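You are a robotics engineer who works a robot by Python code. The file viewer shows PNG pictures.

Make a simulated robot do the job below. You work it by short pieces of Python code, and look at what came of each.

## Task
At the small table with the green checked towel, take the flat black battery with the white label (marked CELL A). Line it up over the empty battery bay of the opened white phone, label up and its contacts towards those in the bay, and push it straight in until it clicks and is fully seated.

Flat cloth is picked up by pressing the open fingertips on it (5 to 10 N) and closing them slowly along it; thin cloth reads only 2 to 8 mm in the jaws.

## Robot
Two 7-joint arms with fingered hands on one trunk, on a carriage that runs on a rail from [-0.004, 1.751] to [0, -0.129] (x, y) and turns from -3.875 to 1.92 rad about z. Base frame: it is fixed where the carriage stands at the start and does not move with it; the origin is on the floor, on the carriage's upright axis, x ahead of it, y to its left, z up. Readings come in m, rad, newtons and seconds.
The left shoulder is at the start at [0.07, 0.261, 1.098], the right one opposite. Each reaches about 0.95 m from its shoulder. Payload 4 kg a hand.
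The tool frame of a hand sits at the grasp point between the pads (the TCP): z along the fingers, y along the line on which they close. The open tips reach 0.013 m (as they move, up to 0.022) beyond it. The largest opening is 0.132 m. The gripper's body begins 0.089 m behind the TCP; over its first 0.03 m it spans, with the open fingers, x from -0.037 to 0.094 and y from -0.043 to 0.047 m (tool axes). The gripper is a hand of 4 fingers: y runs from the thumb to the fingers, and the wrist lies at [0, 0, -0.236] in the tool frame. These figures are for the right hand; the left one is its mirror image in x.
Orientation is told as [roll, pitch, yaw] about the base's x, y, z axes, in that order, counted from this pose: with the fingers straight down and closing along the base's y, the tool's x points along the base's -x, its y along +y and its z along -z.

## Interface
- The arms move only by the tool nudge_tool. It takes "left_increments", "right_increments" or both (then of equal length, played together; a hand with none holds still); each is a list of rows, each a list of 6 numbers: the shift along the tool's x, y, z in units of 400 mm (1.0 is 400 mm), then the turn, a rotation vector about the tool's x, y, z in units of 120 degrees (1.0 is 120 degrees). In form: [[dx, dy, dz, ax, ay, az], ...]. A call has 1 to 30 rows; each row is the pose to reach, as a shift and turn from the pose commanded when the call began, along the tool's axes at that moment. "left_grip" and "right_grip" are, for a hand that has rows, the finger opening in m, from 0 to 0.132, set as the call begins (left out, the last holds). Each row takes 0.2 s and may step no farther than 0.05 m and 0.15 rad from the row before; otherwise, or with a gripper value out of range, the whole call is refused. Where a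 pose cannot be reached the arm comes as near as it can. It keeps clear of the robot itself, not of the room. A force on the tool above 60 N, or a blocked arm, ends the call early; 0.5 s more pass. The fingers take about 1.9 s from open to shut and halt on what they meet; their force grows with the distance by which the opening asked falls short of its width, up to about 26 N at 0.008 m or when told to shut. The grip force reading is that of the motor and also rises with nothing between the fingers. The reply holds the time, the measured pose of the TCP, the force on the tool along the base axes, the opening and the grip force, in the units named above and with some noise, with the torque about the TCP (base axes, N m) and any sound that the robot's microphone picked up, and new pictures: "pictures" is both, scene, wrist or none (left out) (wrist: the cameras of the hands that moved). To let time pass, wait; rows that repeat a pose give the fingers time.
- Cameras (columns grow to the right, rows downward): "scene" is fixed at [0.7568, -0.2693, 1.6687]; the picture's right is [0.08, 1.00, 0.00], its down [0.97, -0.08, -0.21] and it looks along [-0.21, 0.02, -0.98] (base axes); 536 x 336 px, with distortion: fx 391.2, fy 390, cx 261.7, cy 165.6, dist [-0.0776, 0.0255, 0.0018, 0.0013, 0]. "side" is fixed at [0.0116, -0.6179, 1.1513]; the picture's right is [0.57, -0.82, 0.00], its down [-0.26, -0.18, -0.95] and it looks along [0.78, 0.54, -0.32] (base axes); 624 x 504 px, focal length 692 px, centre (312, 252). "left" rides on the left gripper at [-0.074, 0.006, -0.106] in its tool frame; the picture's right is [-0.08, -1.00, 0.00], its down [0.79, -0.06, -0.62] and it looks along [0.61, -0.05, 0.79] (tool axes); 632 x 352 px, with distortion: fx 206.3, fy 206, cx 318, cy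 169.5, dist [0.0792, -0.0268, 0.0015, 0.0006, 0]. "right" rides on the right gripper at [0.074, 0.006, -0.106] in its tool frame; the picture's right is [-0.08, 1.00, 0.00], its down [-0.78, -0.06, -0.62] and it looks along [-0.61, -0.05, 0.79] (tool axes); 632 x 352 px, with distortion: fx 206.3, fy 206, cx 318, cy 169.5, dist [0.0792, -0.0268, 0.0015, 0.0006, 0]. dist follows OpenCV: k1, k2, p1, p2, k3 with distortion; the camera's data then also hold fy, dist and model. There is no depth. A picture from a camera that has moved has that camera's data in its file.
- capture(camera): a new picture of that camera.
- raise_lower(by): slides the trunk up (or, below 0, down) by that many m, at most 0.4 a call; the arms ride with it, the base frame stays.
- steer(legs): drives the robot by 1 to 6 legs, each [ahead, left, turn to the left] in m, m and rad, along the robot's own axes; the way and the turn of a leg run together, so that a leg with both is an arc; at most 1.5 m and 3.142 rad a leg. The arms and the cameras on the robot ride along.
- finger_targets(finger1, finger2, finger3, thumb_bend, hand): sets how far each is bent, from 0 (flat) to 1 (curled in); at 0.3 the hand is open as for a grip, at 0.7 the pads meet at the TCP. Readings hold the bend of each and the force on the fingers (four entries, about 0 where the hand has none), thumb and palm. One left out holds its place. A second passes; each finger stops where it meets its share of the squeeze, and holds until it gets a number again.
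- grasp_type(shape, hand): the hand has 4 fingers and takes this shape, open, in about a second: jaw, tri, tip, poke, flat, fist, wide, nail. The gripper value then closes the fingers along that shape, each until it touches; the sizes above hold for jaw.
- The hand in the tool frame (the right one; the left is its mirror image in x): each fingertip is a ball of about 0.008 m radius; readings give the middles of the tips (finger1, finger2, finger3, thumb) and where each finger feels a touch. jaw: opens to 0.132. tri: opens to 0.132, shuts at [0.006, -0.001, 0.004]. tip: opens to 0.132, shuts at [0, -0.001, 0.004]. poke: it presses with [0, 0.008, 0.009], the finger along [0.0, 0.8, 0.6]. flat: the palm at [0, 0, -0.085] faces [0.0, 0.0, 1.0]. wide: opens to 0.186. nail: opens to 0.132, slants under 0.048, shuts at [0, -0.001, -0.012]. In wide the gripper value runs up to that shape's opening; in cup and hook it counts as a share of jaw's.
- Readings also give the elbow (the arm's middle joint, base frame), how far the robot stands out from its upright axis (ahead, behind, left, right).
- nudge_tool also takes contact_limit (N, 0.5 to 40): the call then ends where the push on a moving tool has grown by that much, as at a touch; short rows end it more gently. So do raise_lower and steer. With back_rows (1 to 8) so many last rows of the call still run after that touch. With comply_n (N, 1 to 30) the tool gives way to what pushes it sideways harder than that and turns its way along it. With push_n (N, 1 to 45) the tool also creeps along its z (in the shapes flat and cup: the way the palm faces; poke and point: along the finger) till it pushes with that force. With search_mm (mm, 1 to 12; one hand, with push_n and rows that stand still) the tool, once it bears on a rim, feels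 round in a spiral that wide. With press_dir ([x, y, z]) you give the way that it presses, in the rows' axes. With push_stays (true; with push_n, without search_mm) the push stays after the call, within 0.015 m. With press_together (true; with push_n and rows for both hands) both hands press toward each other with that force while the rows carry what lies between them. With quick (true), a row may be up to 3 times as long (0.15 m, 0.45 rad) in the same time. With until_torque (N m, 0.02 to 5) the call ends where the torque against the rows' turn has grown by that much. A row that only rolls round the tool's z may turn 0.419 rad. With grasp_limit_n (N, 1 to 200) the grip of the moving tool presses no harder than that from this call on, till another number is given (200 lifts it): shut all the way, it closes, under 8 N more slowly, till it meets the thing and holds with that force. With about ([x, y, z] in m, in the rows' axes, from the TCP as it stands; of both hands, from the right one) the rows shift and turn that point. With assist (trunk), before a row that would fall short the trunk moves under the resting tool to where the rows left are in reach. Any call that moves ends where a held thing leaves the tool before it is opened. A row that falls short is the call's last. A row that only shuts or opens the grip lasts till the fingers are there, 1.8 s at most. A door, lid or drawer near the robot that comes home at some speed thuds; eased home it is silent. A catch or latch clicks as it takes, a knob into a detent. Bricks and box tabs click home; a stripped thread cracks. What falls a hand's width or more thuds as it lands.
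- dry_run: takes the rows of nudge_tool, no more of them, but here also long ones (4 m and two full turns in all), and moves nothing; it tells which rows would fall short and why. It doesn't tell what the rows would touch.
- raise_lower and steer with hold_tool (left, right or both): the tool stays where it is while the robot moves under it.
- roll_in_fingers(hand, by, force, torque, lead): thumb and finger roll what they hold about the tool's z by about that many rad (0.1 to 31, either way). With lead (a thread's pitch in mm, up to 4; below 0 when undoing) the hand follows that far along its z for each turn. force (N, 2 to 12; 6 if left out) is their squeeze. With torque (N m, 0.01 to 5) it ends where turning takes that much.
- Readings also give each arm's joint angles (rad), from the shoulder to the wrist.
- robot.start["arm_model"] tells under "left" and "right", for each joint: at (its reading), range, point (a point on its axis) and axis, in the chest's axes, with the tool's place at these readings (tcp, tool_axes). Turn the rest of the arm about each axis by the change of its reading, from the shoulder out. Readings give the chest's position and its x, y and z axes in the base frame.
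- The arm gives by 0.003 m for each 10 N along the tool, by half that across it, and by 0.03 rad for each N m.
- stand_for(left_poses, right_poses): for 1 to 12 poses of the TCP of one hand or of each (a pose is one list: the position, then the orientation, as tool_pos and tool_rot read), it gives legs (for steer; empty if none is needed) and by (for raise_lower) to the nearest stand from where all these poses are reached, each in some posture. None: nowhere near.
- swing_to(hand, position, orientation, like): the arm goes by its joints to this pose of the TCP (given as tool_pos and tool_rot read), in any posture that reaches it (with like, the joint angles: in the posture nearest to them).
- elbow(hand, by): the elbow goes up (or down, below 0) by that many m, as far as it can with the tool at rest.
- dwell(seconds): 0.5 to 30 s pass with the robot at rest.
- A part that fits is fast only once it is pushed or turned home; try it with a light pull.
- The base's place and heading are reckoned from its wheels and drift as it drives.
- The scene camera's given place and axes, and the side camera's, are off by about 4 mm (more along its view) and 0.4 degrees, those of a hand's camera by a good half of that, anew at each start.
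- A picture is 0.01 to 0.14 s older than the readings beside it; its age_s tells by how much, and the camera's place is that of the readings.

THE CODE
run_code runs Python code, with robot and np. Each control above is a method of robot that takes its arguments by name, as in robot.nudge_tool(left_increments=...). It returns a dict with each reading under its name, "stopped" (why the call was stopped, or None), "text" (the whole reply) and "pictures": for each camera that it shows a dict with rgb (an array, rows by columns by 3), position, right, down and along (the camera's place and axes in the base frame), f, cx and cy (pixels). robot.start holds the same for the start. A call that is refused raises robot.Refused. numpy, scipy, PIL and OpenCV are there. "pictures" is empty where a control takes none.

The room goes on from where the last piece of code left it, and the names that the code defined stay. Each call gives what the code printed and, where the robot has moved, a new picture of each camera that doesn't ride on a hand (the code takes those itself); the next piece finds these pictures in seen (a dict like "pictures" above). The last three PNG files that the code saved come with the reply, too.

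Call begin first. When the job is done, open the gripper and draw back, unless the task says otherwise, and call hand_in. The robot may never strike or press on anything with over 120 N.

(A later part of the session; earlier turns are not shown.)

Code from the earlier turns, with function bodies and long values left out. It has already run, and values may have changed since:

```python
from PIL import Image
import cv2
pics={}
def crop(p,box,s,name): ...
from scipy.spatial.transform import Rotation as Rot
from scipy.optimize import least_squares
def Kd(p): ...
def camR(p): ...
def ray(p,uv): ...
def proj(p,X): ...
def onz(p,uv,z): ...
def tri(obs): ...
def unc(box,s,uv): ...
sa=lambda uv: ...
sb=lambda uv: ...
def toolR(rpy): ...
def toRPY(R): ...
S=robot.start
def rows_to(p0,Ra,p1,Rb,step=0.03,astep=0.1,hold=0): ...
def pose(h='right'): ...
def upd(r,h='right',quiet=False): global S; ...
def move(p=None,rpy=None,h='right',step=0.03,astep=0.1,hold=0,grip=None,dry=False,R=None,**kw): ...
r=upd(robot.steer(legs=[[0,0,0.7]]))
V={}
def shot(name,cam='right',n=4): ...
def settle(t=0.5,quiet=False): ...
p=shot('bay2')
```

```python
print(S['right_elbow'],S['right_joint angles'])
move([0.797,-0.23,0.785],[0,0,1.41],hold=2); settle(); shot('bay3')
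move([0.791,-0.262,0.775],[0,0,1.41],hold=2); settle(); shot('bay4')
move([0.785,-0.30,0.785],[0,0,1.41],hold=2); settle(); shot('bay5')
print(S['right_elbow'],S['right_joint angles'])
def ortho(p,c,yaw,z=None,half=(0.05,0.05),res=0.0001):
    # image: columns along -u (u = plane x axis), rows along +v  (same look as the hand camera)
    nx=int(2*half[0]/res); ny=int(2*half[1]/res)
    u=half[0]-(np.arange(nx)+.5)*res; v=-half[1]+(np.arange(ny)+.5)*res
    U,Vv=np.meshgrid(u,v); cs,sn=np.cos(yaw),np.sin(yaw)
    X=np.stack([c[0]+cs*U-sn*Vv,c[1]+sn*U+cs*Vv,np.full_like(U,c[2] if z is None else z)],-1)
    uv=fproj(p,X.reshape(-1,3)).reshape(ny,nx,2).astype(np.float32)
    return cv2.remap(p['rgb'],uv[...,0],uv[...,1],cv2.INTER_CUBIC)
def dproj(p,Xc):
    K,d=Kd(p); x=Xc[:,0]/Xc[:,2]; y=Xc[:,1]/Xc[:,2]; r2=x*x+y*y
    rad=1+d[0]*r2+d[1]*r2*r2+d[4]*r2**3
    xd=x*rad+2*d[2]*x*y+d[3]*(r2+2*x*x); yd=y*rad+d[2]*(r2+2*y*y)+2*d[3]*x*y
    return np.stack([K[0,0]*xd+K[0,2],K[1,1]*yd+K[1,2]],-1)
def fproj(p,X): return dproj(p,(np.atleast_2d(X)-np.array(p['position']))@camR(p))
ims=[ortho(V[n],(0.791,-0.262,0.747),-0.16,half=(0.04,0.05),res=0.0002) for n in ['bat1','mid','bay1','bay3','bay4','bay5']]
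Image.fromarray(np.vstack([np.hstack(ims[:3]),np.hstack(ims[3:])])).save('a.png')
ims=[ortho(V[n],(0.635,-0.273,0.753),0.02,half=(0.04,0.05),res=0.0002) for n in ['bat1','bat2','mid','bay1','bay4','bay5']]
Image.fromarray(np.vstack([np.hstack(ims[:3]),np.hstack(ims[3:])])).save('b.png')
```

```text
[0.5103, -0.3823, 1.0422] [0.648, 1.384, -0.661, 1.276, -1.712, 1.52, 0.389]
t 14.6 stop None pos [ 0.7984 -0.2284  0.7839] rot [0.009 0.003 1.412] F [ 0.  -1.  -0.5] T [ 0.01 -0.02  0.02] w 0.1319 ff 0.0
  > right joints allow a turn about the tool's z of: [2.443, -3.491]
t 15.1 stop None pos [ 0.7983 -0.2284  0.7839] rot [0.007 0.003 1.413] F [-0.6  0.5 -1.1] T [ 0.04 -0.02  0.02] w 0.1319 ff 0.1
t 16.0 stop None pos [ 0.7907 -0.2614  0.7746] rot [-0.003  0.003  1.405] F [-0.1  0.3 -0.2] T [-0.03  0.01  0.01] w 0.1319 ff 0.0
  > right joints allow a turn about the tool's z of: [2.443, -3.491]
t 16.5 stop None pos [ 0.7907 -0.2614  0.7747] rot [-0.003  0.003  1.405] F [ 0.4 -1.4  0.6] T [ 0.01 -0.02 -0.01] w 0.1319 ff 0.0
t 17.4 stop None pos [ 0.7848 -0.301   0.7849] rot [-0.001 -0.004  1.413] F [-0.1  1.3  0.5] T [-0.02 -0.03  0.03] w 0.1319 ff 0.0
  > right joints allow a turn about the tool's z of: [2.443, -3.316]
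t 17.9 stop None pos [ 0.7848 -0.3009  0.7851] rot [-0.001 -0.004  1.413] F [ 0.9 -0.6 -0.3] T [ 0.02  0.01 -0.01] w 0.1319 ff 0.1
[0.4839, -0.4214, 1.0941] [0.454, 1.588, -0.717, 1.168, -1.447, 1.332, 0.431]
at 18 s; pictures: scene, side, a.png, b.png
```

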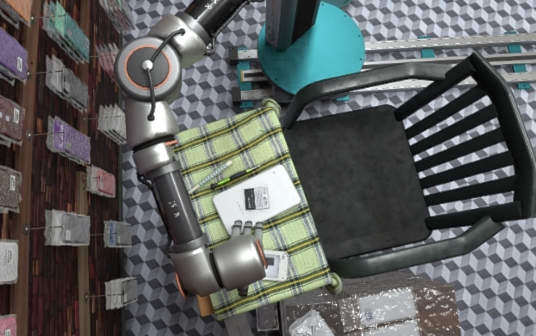

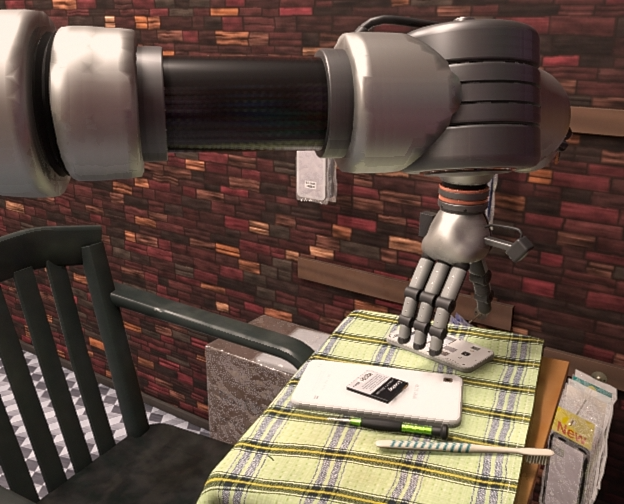

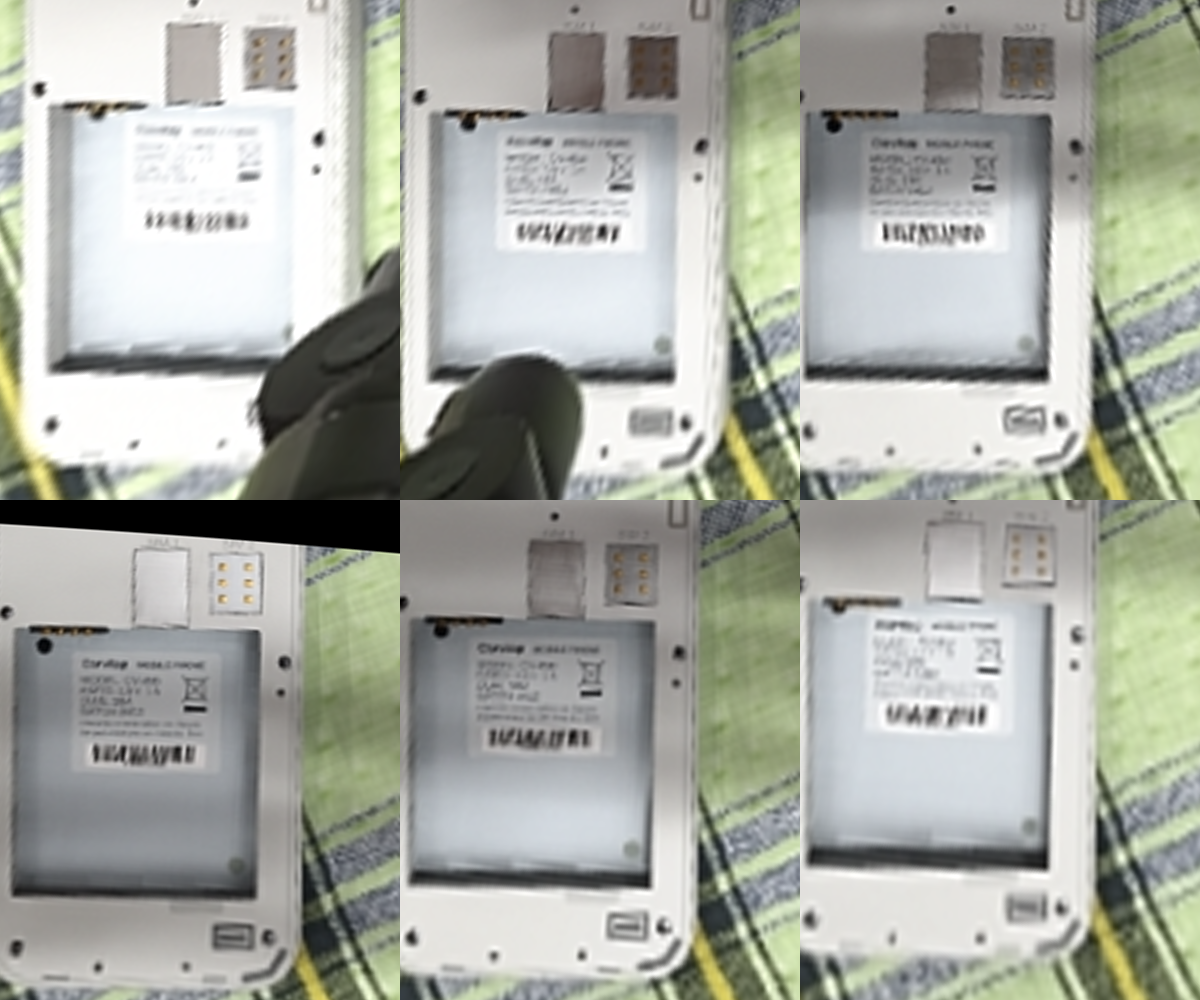

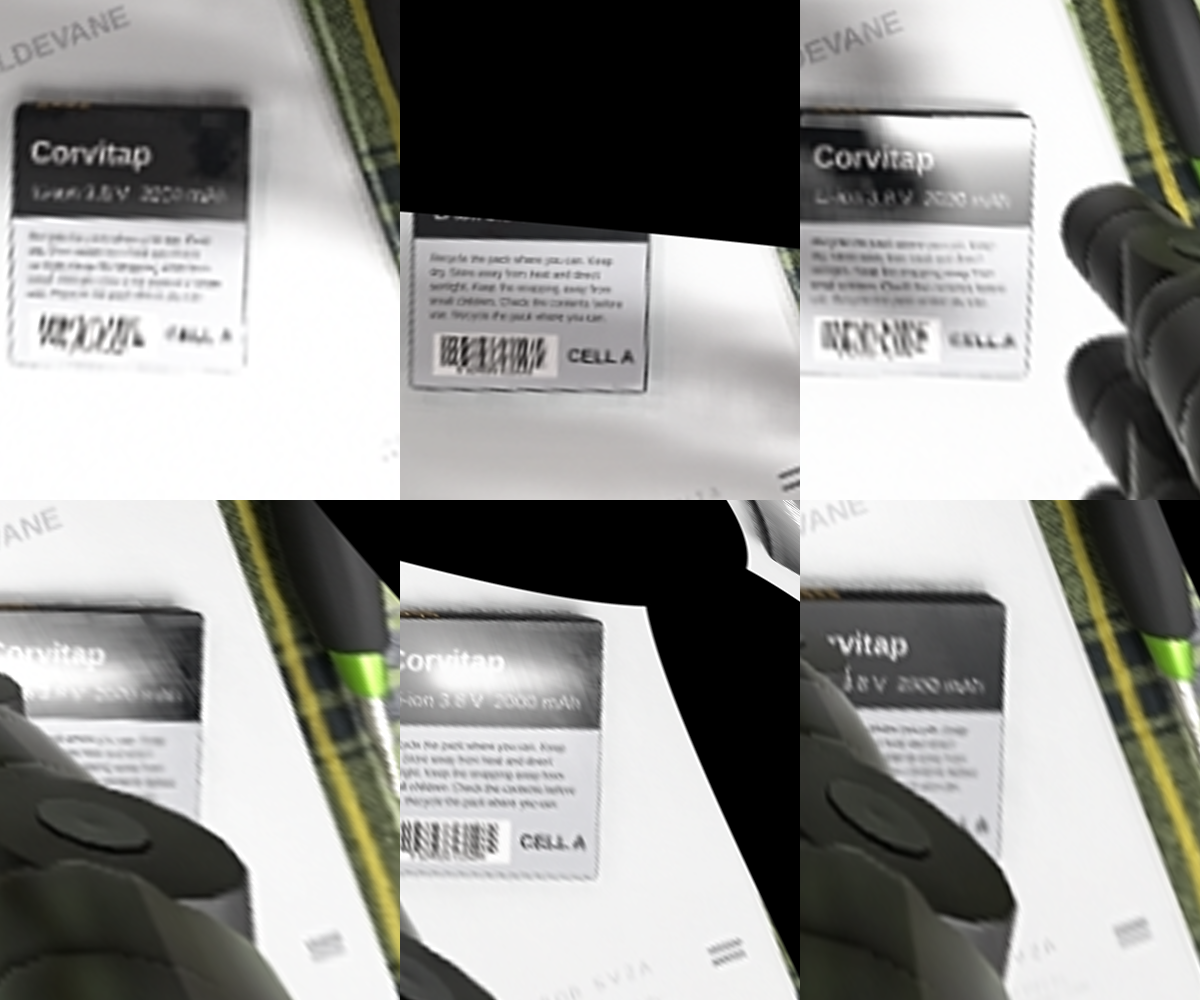

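```python
def ortho_xy(c,yaw,half,res,uv):
    uv=np.atleast_2d(uv); U=half[0]-(uv[:,0]+.5)*res; Vv=-half[1]+(uv[:,1]+.5)*res
    cs,sn=np.cos(yaw),np.sin(yaw)
    return np.stack([c[0]+cs*U-sn*Vv,c[1]+sn*U+cs*Vv,np.full_like(U,c[2])],-1)
# mask of hand in the open jaw picture
handmask=np.zeros((352,632),np.uint8)
cv2.fillPoly(handmask,[np.array([[185,140],[225,140],[232,230],[255,290],[400,290],[412,160],[422,125],[432,88],[470,88],[502,105],[535,150],[535,352],[150,352],[150,200],[165,160]])],255)
def feats(p,c=(0.72,-0.27,0.738),half=(0.2,0.15),res=0.0004):
    im=ortho(p,c,0,half=half,res=res)
    m=np.full((352,632,3),255,np.uint8); m[handmask>0]=0; m[:3]=0;m[-3:]=0;m[:,:3]=0;m[:,-3:]=0
    mm=ortho(dict(p,rgb=m),c,0,half=half,res=res)[...,0]
    ny,nx=mm.shape; g=np.stack(np.meshgrid(np.arange(nx),np.arange(ny)),-1).reshape(-1,2)
    Xc=(ortho_xy(c,0,half,res,g)-p['position'])@camR(p)
    ok=((Xc[:,2]>0)&(np.hypot(Xc[:,0],Xc[:,1])<1.45*Xc[:,2])).reshape(ny,nx)
    mm=cv2.erode(((mm>200)&ok).astype(np.uint8)*255,np.ones((15,15),np.uint8))
    k,d=cv2.SIFT_create(contrastThreshold=0.02).detectAndCompute(cv2.cvtColor(im,cv2.COLOR_RGB2GRAY),mm)
    X=ortho_xy(c,0,half,res,np.array([q.pt for q in k])-0.25)
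    return X,fproj(p,X),d
names=['bat1','bat2','mid','bay1','bay2','bay3','bay4','bay5']
F={n:feats(V[n]) for n in names}
def match(a,b):
    Xa,ua,da=F[a];Xb,ub,db=F[b]
    D=np.linalg.norm(Xa[:,None,:2]-Xb[None,:,:2],axis=2)
    dd=np.sqrt(np.maximum((da**2).sum(1)[:,None]+(db**2).sum(1)[None]-2*da@db.T,0))
    dd[D>0.012]=1e4
    j=dd.argmin(1); s=np.sort(dd,1)
    ok=(s[:,0]<0.7*s[:,1])&(s[:,0]<230)&(dd.argmin(0)[j]==np.arange(len(j)))
    return ua[ok],ub[j[ok]]
def undn(p,uv):
    K,d=Kd(p); n=cv2.undistortPointsIter(np.array(uv,float).reshape(-1,1,2),K,d,None,None,(3,100,1e-10))[:,0]
    v=np.c_[n,np.ones(len(n))]; return v/np.linalg.norm(v,axis=1)[:,None]
M=[]
for i,a in enumerate(names):
    for b in names[i+1:]:
        ua,ub=match(a,b)
        if len(ua)>8: M.append((a,b,undn(V[a],ua),undn(V[b],ub)))
print([(a,b,len(x)) for a,b,x,y in M])
def cam_corr(p,m,e=None):
    Rc=camR(p); o=p['position']+Rc@m[:3]; Rc=Rc@Rot.from_rotvec(m[3:6]).as_matrix()
    if e is not None: o=o+e[:3]; Rc=Rot.from_rotvec(e[3:]).as_matrix()@Rc
    return o,Rc
def pairtri(oa,va,ob,vb):
    w=oa-ob; bb=(va*vb).sum(1); d=va@w; e=vb@w; den=1-bb*bb
    s=(bb*e-d)/den; t=(e-bb*d)/den; n=np.cross(va,vb); n/=np.linalg.norm(n,axis=1)[:,None]
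    return (oa+va*s[:,None]+ob+vb*t[:,None])/2, n@w, (s+t)/2
def resid(x,full=False):
    cams={n:cam_corr(V[n],x[:6],x[6+6*i:12+6*i]) for i,n in enumerate(names)}
    out=[];P=[]
    for a,b,na,nb in M:
        X,e,s=pairtri(cams[a][0],na@cams[a][1].T,cams[b][0],nb@cams[b][1].T)
        e=e/np.clip(s,0.1,0.4)*206/0.4
        out.append(np.sign(e)*np.sqrt(2*np.log1p(e*e/2))); P.append(np.c_[X,e])
    if full: return P
    pri=np.r_[x[:3]/0.0025,x[3:6]/0.005,(x[6:].reshape(-1,6)/np.array([.0003]*3+[.001]*3)).ravel()]
    return np.r_[np.concatenate(out)*0.7,pri]
sol=least_squares(resid,np.zeros(6+6*len(names)),x_scale=0.001)
print(sol.x.reshape(-1,6)*1000)
P=np.vstack(resid(sol.x,True)); print(np.median(abs(P[:,3]))*0.4)
import matplotlib; matplotlib.use('Agg'); import matplotlib.pyplot as plt
ok=abs(P[:,3])<1.5
plt.figure(figsize=(12,9)); plt.scatter(P[ok,0],P[ok,1],c=P[ok,2],vmin=0.72,vmax=0.755,cmap='jet',s=12); plt.colorbar(); plt.axis('equal'); plt.xlim(.55,.92); plt.ylim(-.42,-.13); plt.savefig('a.png')
```

```text
[('bat1', 'bat2', 230), ('bat1', 'mid', 446), ('bat1', 'bay1', 257), ('bat1', 'bay2', 123), ('bat1', 'bay3', 147), ('bat1', 'bay4', 188), ('bat1', 'bay5', 255), ('bat2', 'mid', 217), ('bat2', 'bay1', 286), ('bat2', 'bay2', 336), ('bat2', 'bay3', 283), ('bat2', 'bay4', 231), ('bat2', 'bay5', 186), ('mid', 'bay1', 463), ('mid', 'bay2', 219), ('mid', 'bay3', 297), ('mid', 'bay4', 395), ('mid', 'bay5', 379), ('bay1', 'bay2', 369), ('bay1', 'bay3', 531), ('bay1', 'bay4', 544), ('bay1', 'bay5', 481), ('bay2', 'bay3', 466), ('bay2', 'bay4', 403), ('bay2', 'bay5', 196), ('bay3', 'bay4', 518), ('bay3', 'bay5', 302), ('bay4', 'bay5', 482)]
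[[-1.6562 -0.7455 -1.0348 -5.689  -0.4418 -4.0474]
 [-0.2433  0.0617  0.01   -0.7898  0.9459 -0.0496]
 [-0.1683 -0.0402 -0.0004  0.1382  0.257  -0.5624]
 [ 0.4149 -0.1848 -0.2768 -0.1619 -0.188  -0.2971]
 [ 0.0666  0.236   0.0741  1.2624 -0.6977 -0.5416]
 [-0.0895 -0.0317 -0.225   0.266   0.1673  0.072 ]
 [ 0.6334 -0.259   0.117  -0.1326 -0.6584  0.5582]
 [-0.3065 -0.3085  0.0426 -0.8379  0.3854  0.1583]
 [-0.3074  0.5263  0.2586  0.5012 -0.0871  0.7815]]
0.10835292388358578
Traceback (most recent call last):
  File "code8", line 60, in <module>
    import matplotlib; matplotlib.use('Agg'); import matplotlib.pyplot as plt
    ^^^^^^^^^^^^^^^^^
ModuleNotFoundError: No module named 'matplotlib'
at 18 s; pictures: none, as the robot has not moved
```

```python
mount=sol.x[:6].copy()
def corr(p,e=None):
    o,Rc=cam_corr(p,mount,e); return dict(p,position=o,right=Rc[:,0],down=Rc[:,1],along=Rc[:,2])
C={n:corr(V[n],sol.x[6+6*i:12+6*i]) for i,n in enumerate(names)}
ok=abs(P[:,3])<1.0
def hz(cx,cy,rx,ry):
    m=ok&(abs(P[:,0]-cx)<rx)&(abs(P[:,1]-cy)<ry); return m.sum(),np.percentile(P[m,2],[25,50,75]) if m.sum() else None
for n,a in dict(batt=(0.648,-0.275,.018,.02),tablet=(0.655,-0.32,.02,.01),bayfloor=(0.803,-0.27,.015,.015),phonetop=(0.795,-0.315,.025,.015),phonebot=(0.808,-0.225,.025,.005),towel=(0.75,-0.25,.012,.03),towel2=(0.82,-0.2,.02,.012),towel3=(0.85,-0.28,.01,.03)).items(): print(n,hz(*a))
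```

```text
batt (np.int64(200), array([0.7445, 0.7446, 0.7448]))
tablet (np.int64(55), array([0.7398, 0.7399, 0.74  ]))
bayfloor (np.int64(173), array([0.7332, 0.7335, 0.7338]))
phonetop (np.int64(35), array([0.7378, 0.7383, 0.7385]))
phonebot (np.int64(38), array([0.7382, 0.7385, 0.7387]))
towel (np.int64(195), array([0.7301, 0.7303, 0.7305]))
towel2 (np.int64(124), array([0.73  , 0.7303, 0.731 ]))
towel3 (np.int64(311), array([0.73  , 0.7303, 0.7306]))
at 18 s; pictures: none, as the robot has not moved
```

```python
def grid(im,res,half,step=0.01):
    im=im.copy(); ny,nx=im.shape[:2]
    for k in np.arange(-10,11):
        x=int(round(nx/2+k*step/res)); y=int(round(ny/2+k*step/res))
        cv2.line(im,(x,0),(x,12),(255,0,0),1); cv2.line(im,(0,y),(12,y),(255,0,0),1)
    return im
def rect(im,res,w,l,col=(255,0,0),off=(0,0)):
    ny,nx=im.shape[:2]; im=im.copy()
    x0=nx/2-w/2/res-off[0]/res; x1=nx/2+w/2/res-off[0]/res; y0=ny/2-l/2/res+off[1]/res; y1=ny/2+l/2/res+off[1]/res
    for x,sx in((x0,1),(x1,-1)):
        for y,sy in((y0,1),(y1,-1)):
            cv2.line(im,(int(x),int(y)),(int(x+sx*30),int(y)),col,1); cv2.line(im,(int(x),int(y)),(int(x),int(y+sy*30)),col,1)
    return im
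ims=[ortho(C[n],(0.804,-0.262,0.7384),-0.16,half=(0.036,0.04),res=0.000125) for n in ['bay1','bay3','bay4','bay5']]
Image.fromarray(np.vstack([np.hstack(ims[:2]),np.hstack(ims[2:])])).save('a.png')
ims=[ortho(C[n],(0.648,-0.273,0.7446),0.02,half=(0.036,0.04),res=0.000125) for n in ['bat1','bat2','mid','bay4']]
Image.fromarray(np.vstack([np.hstack(ims[:2]),np.hstack(ims[2:])])).save('b.png')
```

```text
at 18 s; pictures: a.png, b.png
```

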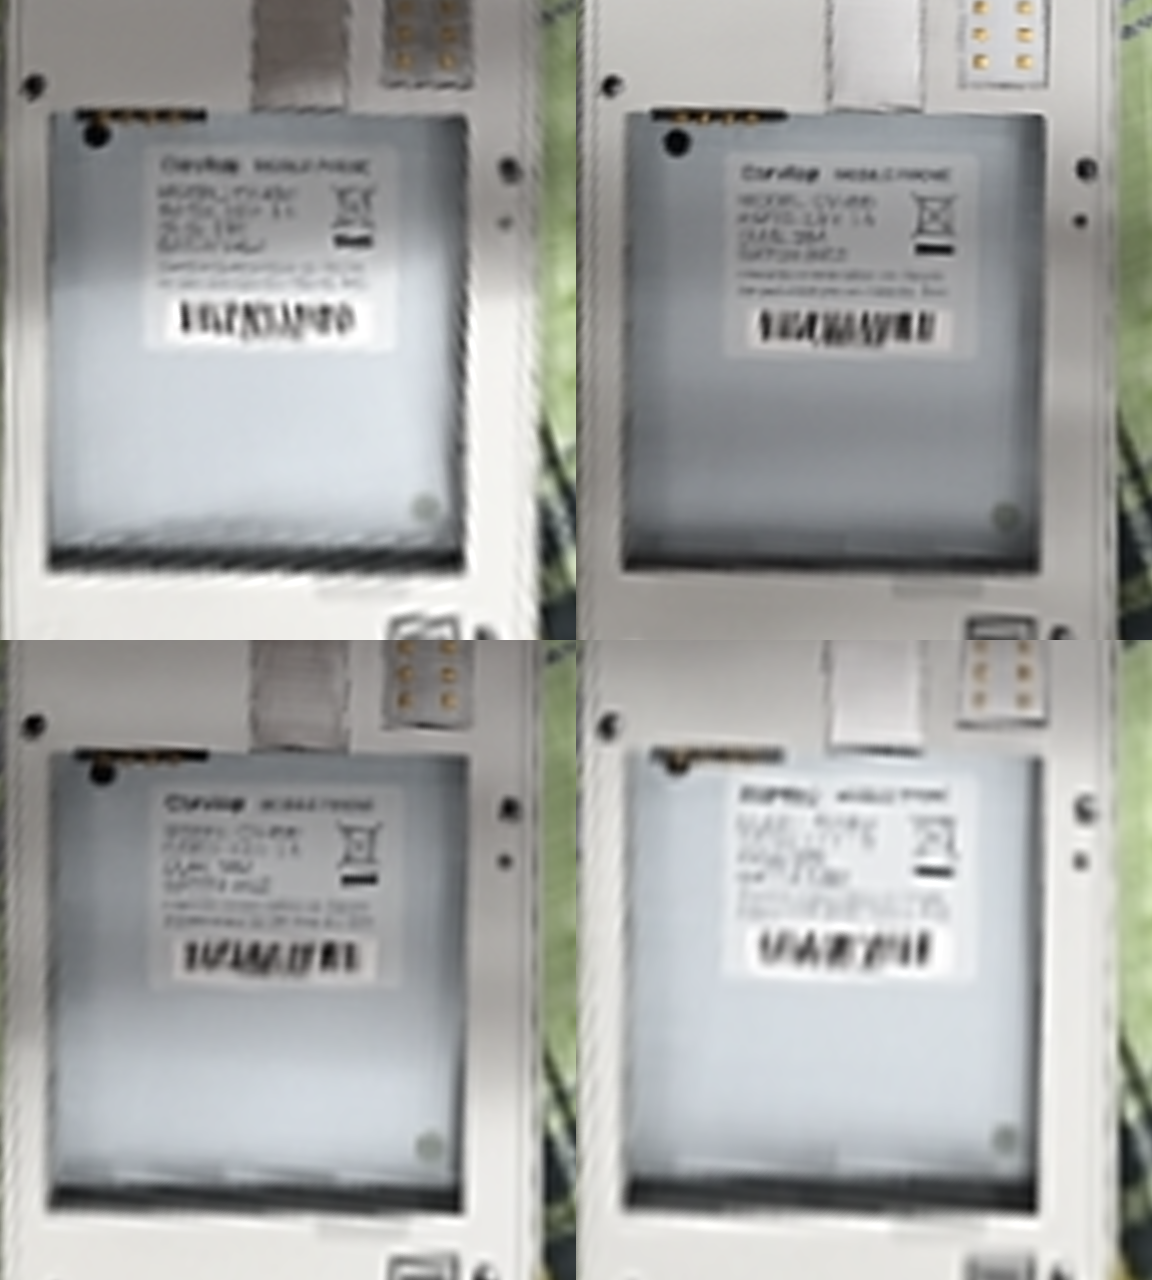

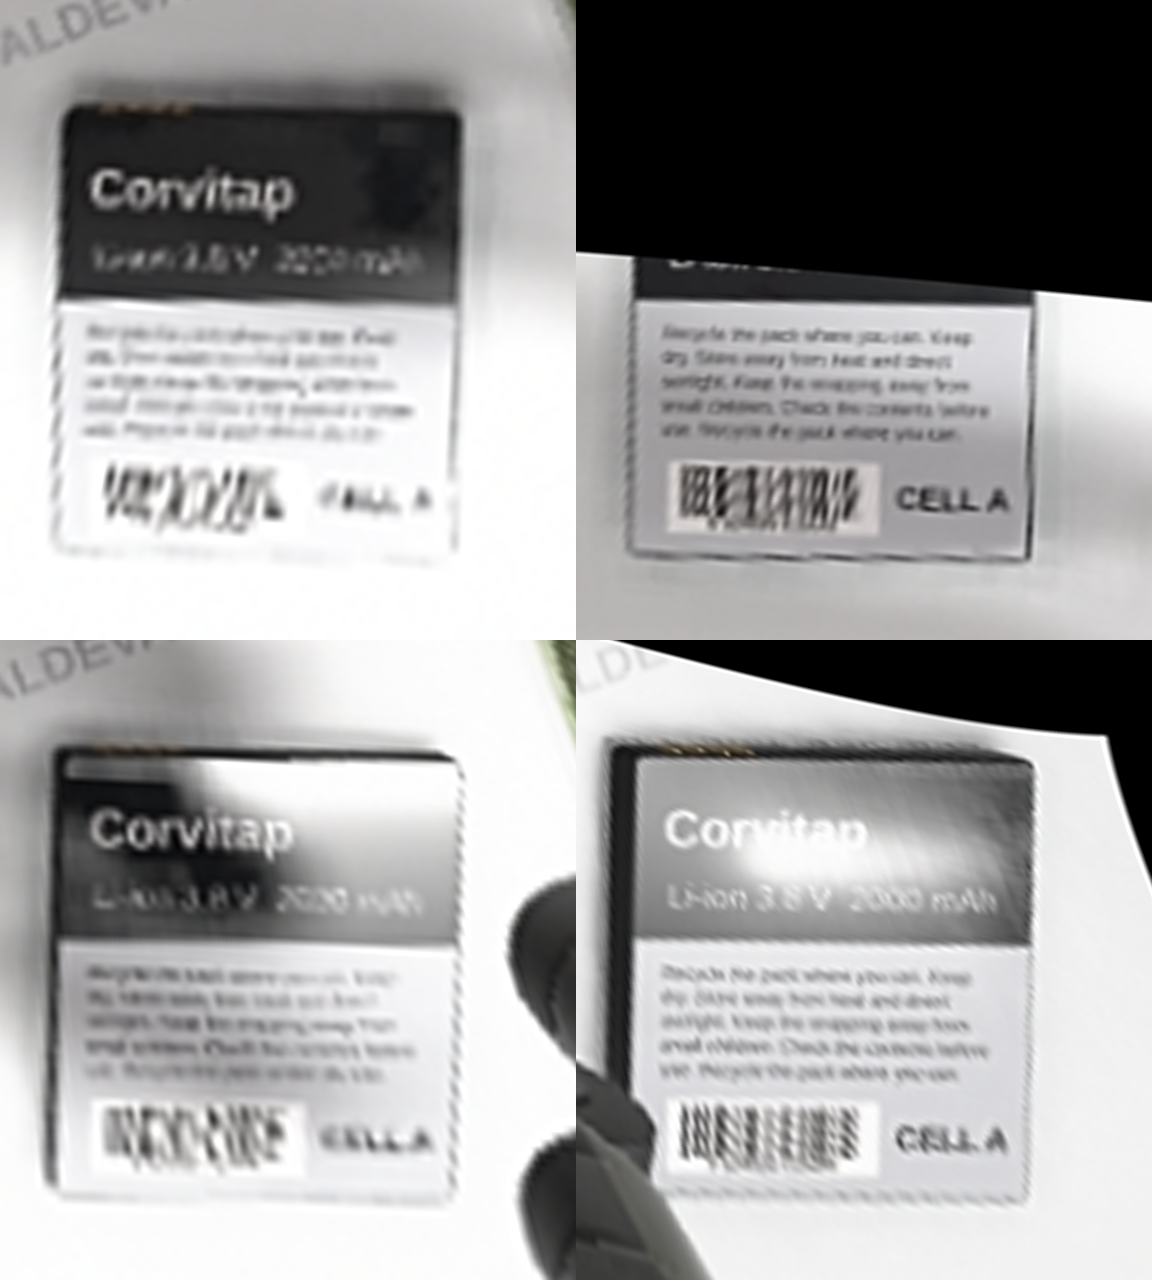

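```python
BAT=np.array([0.6518,-0.2708,0.7446]); BATYAW=0.005
BAY=np.array([0.8081,-0.2599,0.7384]); BAYYAW=-0.168
move([0.72,-0.28,0.81],[0,0,1.5])
move([BAT[0],BAT[1],0.79],[0,0,np.pi/2+BATYAW],hold=2); settle(); shot('bat3')
Z=[0.]*6
def grip(w,n=1,**kw): return upd(robot.nudge_tool(right_increments=[Z]*n,right_grip=w,**kw))
for w in [0.05,0.064]:
    grip(w); settle(quiet=True); print(np.array(S['right_fingertips']),S['right_bend'])
p=shot('bat4'); crop(p,(0,0,632,352),2,'a.png')
print(S['right_elbow'])
```

```text
t 19.6 stop None pos [ 0.7196 -0.2795  0.812 ] rot [0.004 0.003 1.496] F [-0.2  1.1  0.3] T [0.01 0.   0.02] w 0.1319 ff 0.0
  > right joints allow a turn about the tool's z of: [2.443, -3.491]
t 20.8 stop None pos [ 0.6514 -0.2715  0.7891] rot [-0.004  0.002  1.575] F [-0.1 -0.7  0.2] T [0.01 0.01 0.02] w 0.1319 ff 0.1
  > right joints allow a turn about the tool's z of: [4.014, -3.491]
t 21.3 stop None pos [ 0.6515 -0.2714  0.7892] rot [-0.002  0.002  1.575] F [ 0.4  0.5 -0.4] T [0.05 0.01 0.05] w 0.1319 ff 0.1
t 24.3 stop None pos [ 0.6521 -0.2708  0.79  ] rot [-0.002  0.002  1.575] F [ 0.4  0.2 -0.2] T [-0.03 -0.01  0.04] w 0.0504 ff 0.0
  > right joints allow a turn about the tool's z of: [4.014, -3.491]
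[[ 0.0225  0.0332  0.0053]
 [-0.0002  0.0328  0.005 ]
 [-0.0234  0.0337  0.005 ]
 [-0.0002 -0.0349  0.0033]] [0.55, 0.55, 0.55, 0.54]
t 25.6 stop None pos [ 0.652  -0.2708  0.79  ] rot [-0.002  0.002  1.575] F [ 0.6 -0.1  0.7] T [ 0.03 -0.02  0.  ] w 0.0632 ff 0.0
  > right joints allow a turn about the tool's z of: [4.014, -3.491]
[[ 0.0223  0.0397  0.0048]
 [-0.0002  0.0398  0.0051]
 [-0.0232  0.0407  0.0051]
 [ 0.     -0.041   0.0027]] [0.51, 0.51, 0.51, 0.5]
[0.4278, -0.4502, 1.1912]
at 26 s; pictures: scene, side, a.png
```

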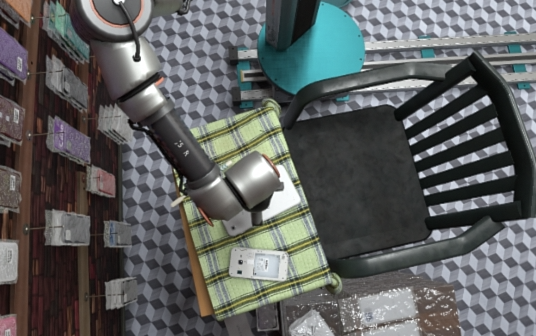

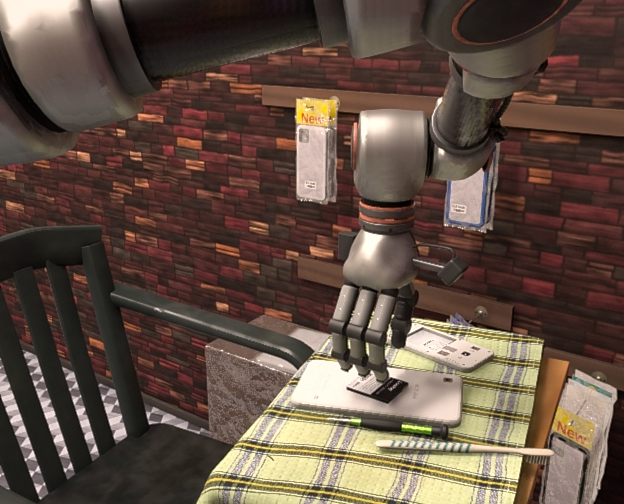

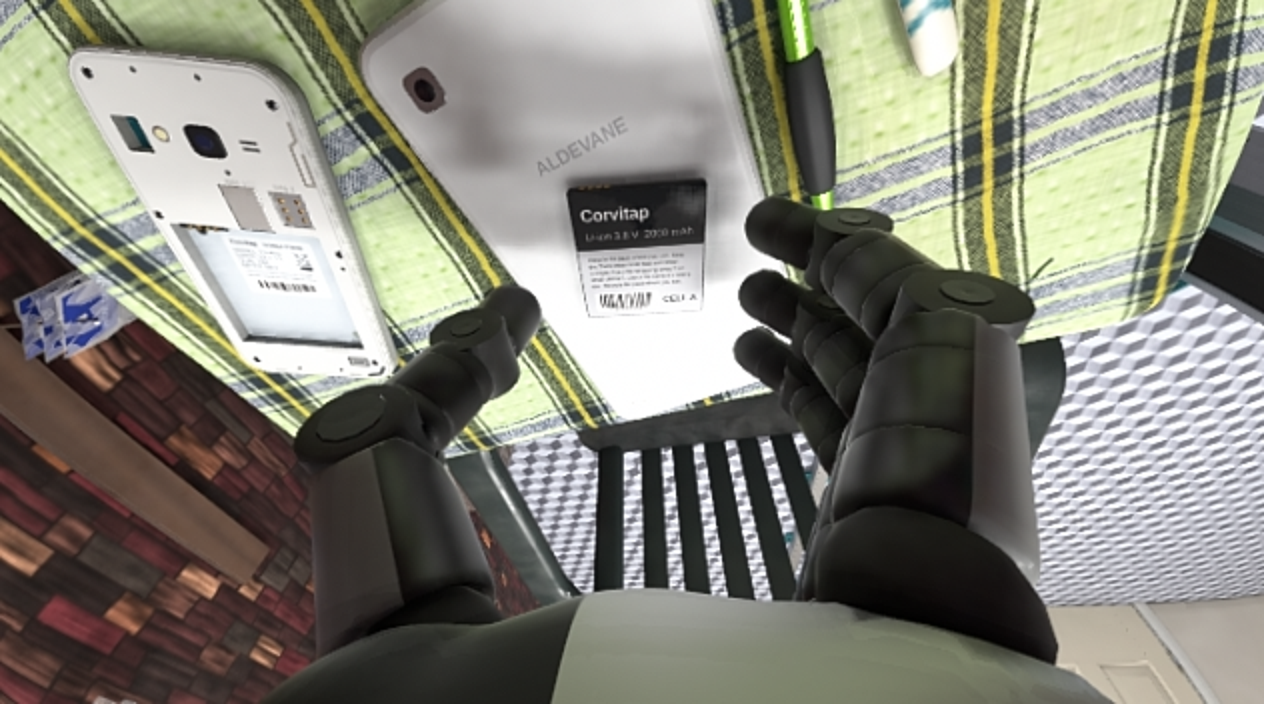

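```python
upd(robot.grasp_type(shape='nail',hand='right'))
ims=[]
for w in [0.06,0.05,0.044]:
    grip(w); settle(quiet=True); print(np.array(S['right_fingertips']),S['right_bend'])
    p=shot('tmp'); ims.append(p['rgb'][60:260,170:520])
crop(np.vstack(ims),(0,0,350,600),2.2,'a.png')
```

```text
t 27.0 stop None pos [ 0.652  -0.2708  0.7901] rot [-0.002  0.002  1.575] F [ 0.1 -0.2 -0.7] T [0.01 0.   0.01] w 0.1317 ff 0.1
t 29.1 stop None pos [ 0.652  -0.2708  0.79  ] rot [-0.002  0.002  1.575] F [-0.4 -0.4  0.4] T [-0.01  0.03  0.  ] w 0.0609 ff 0.0
  > right joints allow a turn about the tool's z of: [4.014, -3.491]
[[ 0.0231  0.1025 -0.0128]
 [ 0.0003  0.0381 -0.0032]
 [-0.0235  0.1033 -0.0121]
 [ 0.0007 -0.0396 -0.0032]] [0.01, 0.53, 0.01, 0.42]
t 30.9 stop None pos [ 0.652  -0.2708  0.79  ] rot [-0.002  0.002  1.575] F [ 0.3 -0.5  0. ] T [0.   0.01 0.  ] w 0.0501 ff 0.0
  > right joints allow a turn about the tool's z of: [4.014, -3.491]
[[ 0.0237  0.102  -0.0128]
 [ 0.0003  0.0329 -0.0087]
 [-0.0231  0.0982 -0.008 ]
 [-0.0002 -0.0337 -0.0115]] [0.01, 0.58, 0.03, 0.42]
t 32.3 stop None pos [ 0.652  -0.2708  0.79  ] rot [-0.002  0.002  1.575] F [ 0.  -0.7 -0.6] T [ 0.   -0.01  0.02] w 0.0411 ff 0.0
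  > right joints allow a turn about the tool's z of: [4.014, -3.491]
[[ 0.0229  0.1029 -0.0128]
 [ 0.0003  0.0296 -0.0114]
 [-0.0233  0.1024 -0.012 ]
 [-0.0002 -0.0322 -0.0133]] [0.01, 0.6, 0.01, 0.42]
at 33 s; pictures: scene, side, a.png
```

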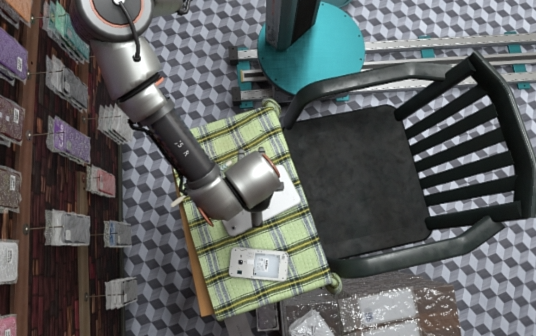

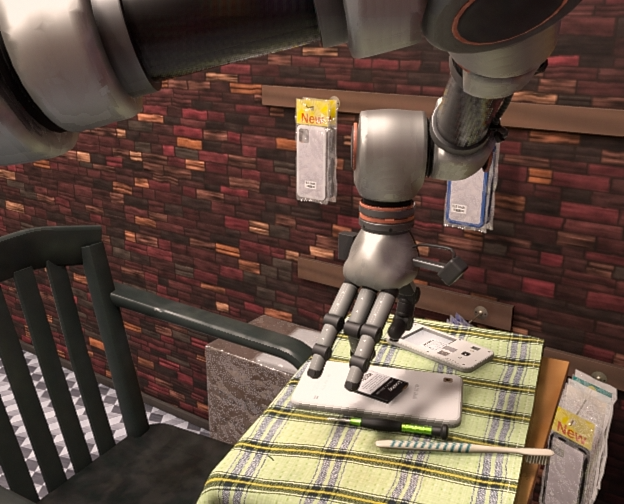

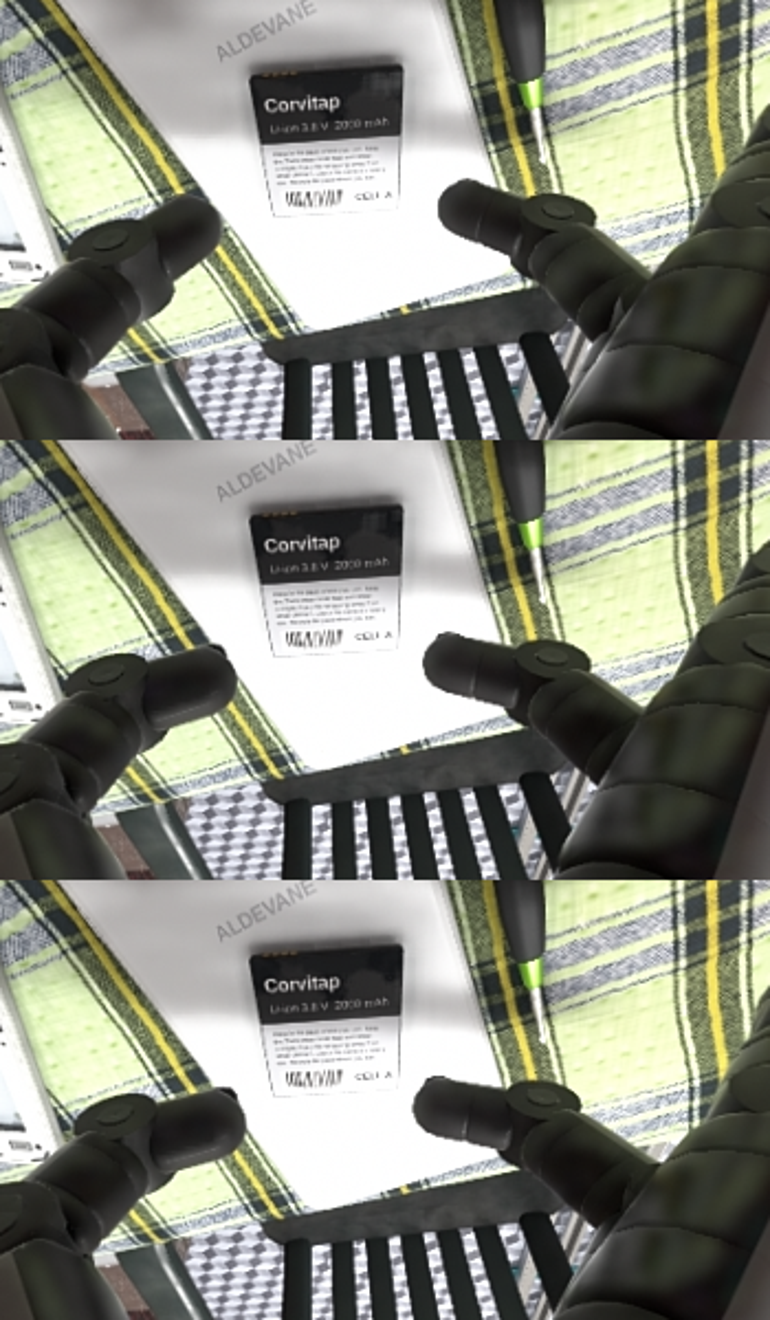

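```python
upd(robot.grasp_type(shape='jaw',hand='right'))
grip(0.058); settle(quiet=True)
move([BAT[0]-0.0003,BAT[1],0.762],[0,0,np.pi/2+BATYAW],hold=2); settle()
p=shot('pre'); print(np.array(S['right_fingertips']))
crop(p,(200,50,440,230),5,'a.png')
pc=corr(p)
Image.fromarray(rect(ortho(pc,BAT,BATYAW,half=(0.055,0.045),res=0.000125),0.000125,0.0504,0.0553)).save('b.png')
```

```text
t 33.7 stop None pos [ 0.652  -0.2708  0.79  ] rot [-0.002  0.002  1.575] F [-0.1  0.8 -0.6] T [-0.02 -0.04 -0.02] w 0.1305 ff 0.1
t 35.8 stop None pos [ 0.652  -0.2708  0.79  ] rot [-0.002  0.002  1.575] F [ 0.6 -0.3  0.3] T [0.   0.   0.02] w 0.0581 ff 0.1
  > right joints allow a turn about the tool's z of: [4.014, -3.491]
t 37.1 stop None pos [ 0.6511 -0.2709  0.7621] rot [-0.002  0.002  1.575] F [-0.5 -0.2  0.5] T [ 0.   -0.04  0.01] w 0.0584 ff 0.0
  > right joints allow a turn about the tool's z of: [2.443, -3.491]
t 37.6 stop None pos [ 0.6505 -0.2714  0.7614] rot [-0.002  0.002  1.575] F [-0.6  0.8  0.2] T [ 0.    0.01 -0.03] w 0.0584 ff 0.1
[[ 0.0233  0.0361  0.0053]
 [-0.0001  0.037   0.005 ]
 [-0.0233  0.037   0.0047]
 [ 0.     -0.0401  0.0043]]
at 38 s; pictures: scene, side, a.png, b.png
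```

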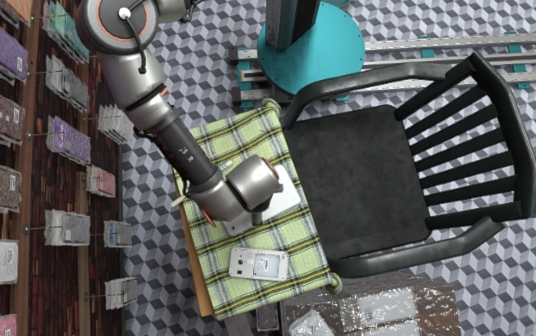

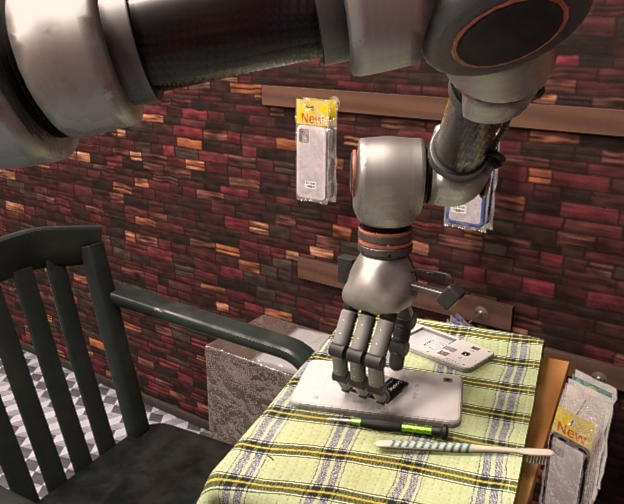

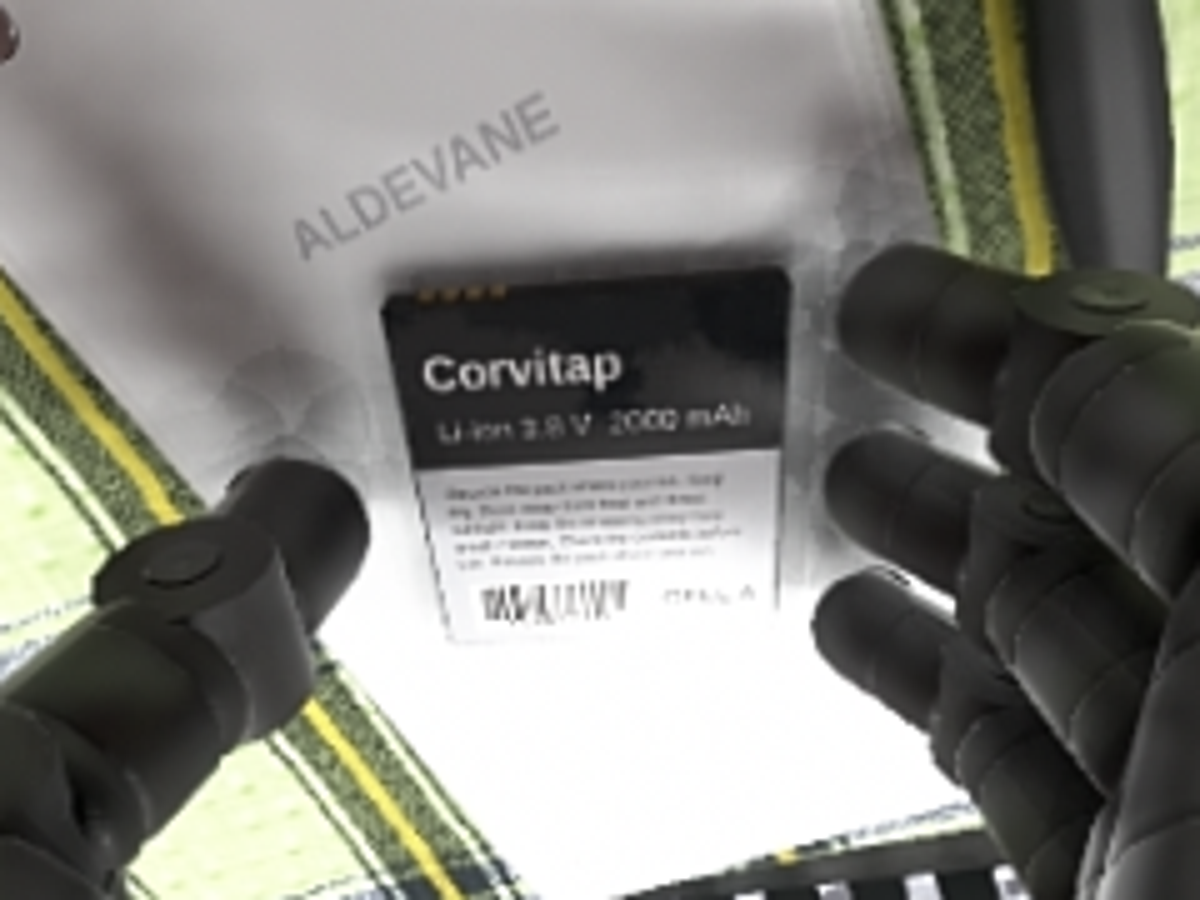

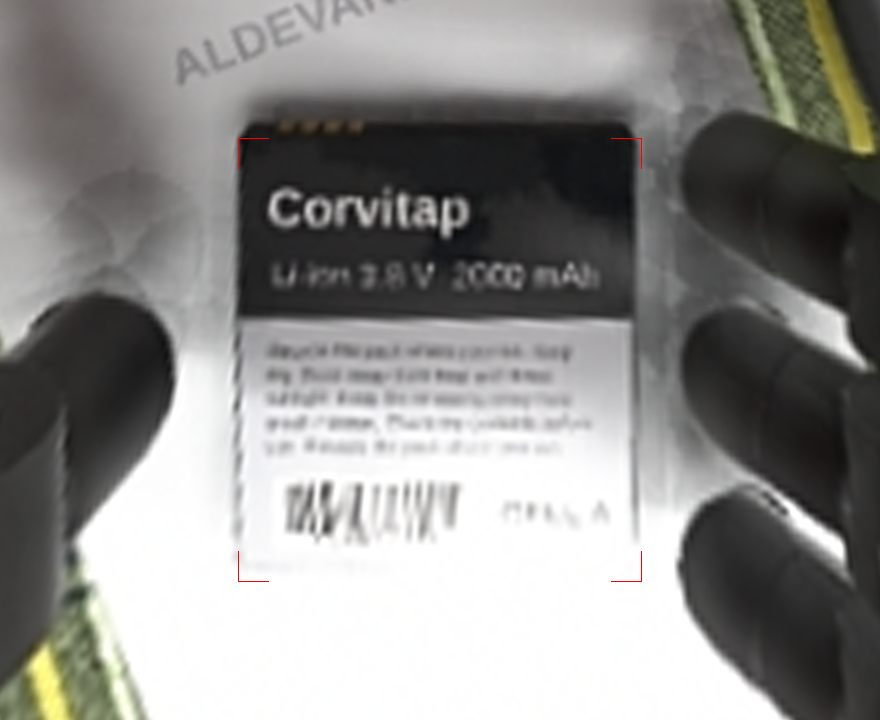

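```python
move([BAT[0]-0.0006,BAT[1]-0.0003,0.748],[0,0,np.pi/2+BATYAW],step=0.001,contact_limit=2.5)
settle(1.0); print(np.array(S['right_fingertips']),S['right_finger forces']); print(S['text'])
p=shot('touch'); crop(p,(200,50,440,230),5,'a.png')
```

```text
t 39.8 stop stopped in row 8 (right hand): the force on the tool changed by as much as was asked; the commanded pose now lies on the row's line, as far along as the tool got pos [ 0.6508 -0.2694  0.7552] rot [-0.002  0.002  1.575] F [0.4 0.2 0.1] T [ 0.    0.01 -0.01] w 0.0584 ff 0.0
  > right joints allow a turn about the tool's z of: [2.443, -3.491]
  > stopped in row 8 (right hand): the force on the tool changed by as much as was asked; the commanded pose now lies on the row's line, as far along as the tool got
t 40.8 stop None pos [ 0.6509 -0.2694  0.7552] rot [-0.002  0.002  1.575] F [ 0.1 -0.2  0.6] T [-0.01  0.01  0.03] w 0.0585 ff 0.1
[[ 0.0233  0.0361  0.0053]
 [-0.0001  0.037   0.005 ]
 [-0.0233  0.037   0.0047]
 [ 0.     -0.0401  0.0043]] [0.0, 0.2, 0.6, 0.0, 0.1, 0.1]
t: 40.8
left_tool_pos: [0.376, 0.414, 0.9929]
left_tool_rot: [-0.001, -0.001, 0.701]
left_wrist_force: [0.5, -0.7, -0.3]
left_mean force: [-0.07, -0.1, -0.12]
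left_wrist_torque: [0.01, 0.03, 0.03]
left_grip_width: 0.1317
left_finger_force: 0.0
left_shape: jaw
left_bend: [0.3, 0.3, 0.3, 0.3]
left_finger forces: [0.0, 0.1, 0.0, 0.0, 0.0, 0.1]
left_fingertips: [[-0.0228, 0.0744, 0.0054], [-0.0002, 0.0741, 0.0047], [0.0228, 0.0741, 0.0046], [0.0006, -0.0759, 0.0042]]
left_joint angles: [1.761, 0.384, -1.491, 1.41, -1.421, 1.747, -0.524]
left_elbow: [0.0812, 0.5527, 1.1653]
right_tool_pos: [0.6509, -0.2694, 0.7552]
right_tool_rot: [-0.002, 0.002, 1.575]
right_wrist_force: [0.1, -0.2, 0.6]
right_mean force: [0.18, 0.06, 0.53]
right_wrist_torque: [-0.01, 0.01, 0.03]
right_grip_width: 0.0585
right_finger_force: 0.1
right_shape: jaw
right_bend: [0.53, 0.53, 0.52, 0.52]
right_finger forces: [0.0, 0.2, 0.6, 0.0, 0.1, 0.1]
right_fingertips: [[0.0233, 0.0361, 0.0053], [-0.0001, 0.037, 0.005], [-0.0233, 0.037, 0.0047], [0.0, -0.0401, 0.0043]]
right_touch: [-, -, [-0.0246, 0.0376, 0.0146], -]
right_joint angles: [0.449, 1.866, -1.066, 1.724, -1.356, 0.953, 0.569]
right_elbow: [0.4399, -0.446, 1.1782]
trunk travel left (down, up): [-0.575, 0.365]
robot x, y, heading: [-0.0008, -0.0016, 0.7]
stands out: [1.355, 0.311, 1.58, 0.734]
chest position: [-0.0005, 0.001, 1.0975]
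chest axes: [[0.7641, 0.6451, 0.0], [-0.6451, 0.7641, 0.0], [0.0, 0.0, 1.0]]
at 41 s; pictures: scene, side, a.png
```

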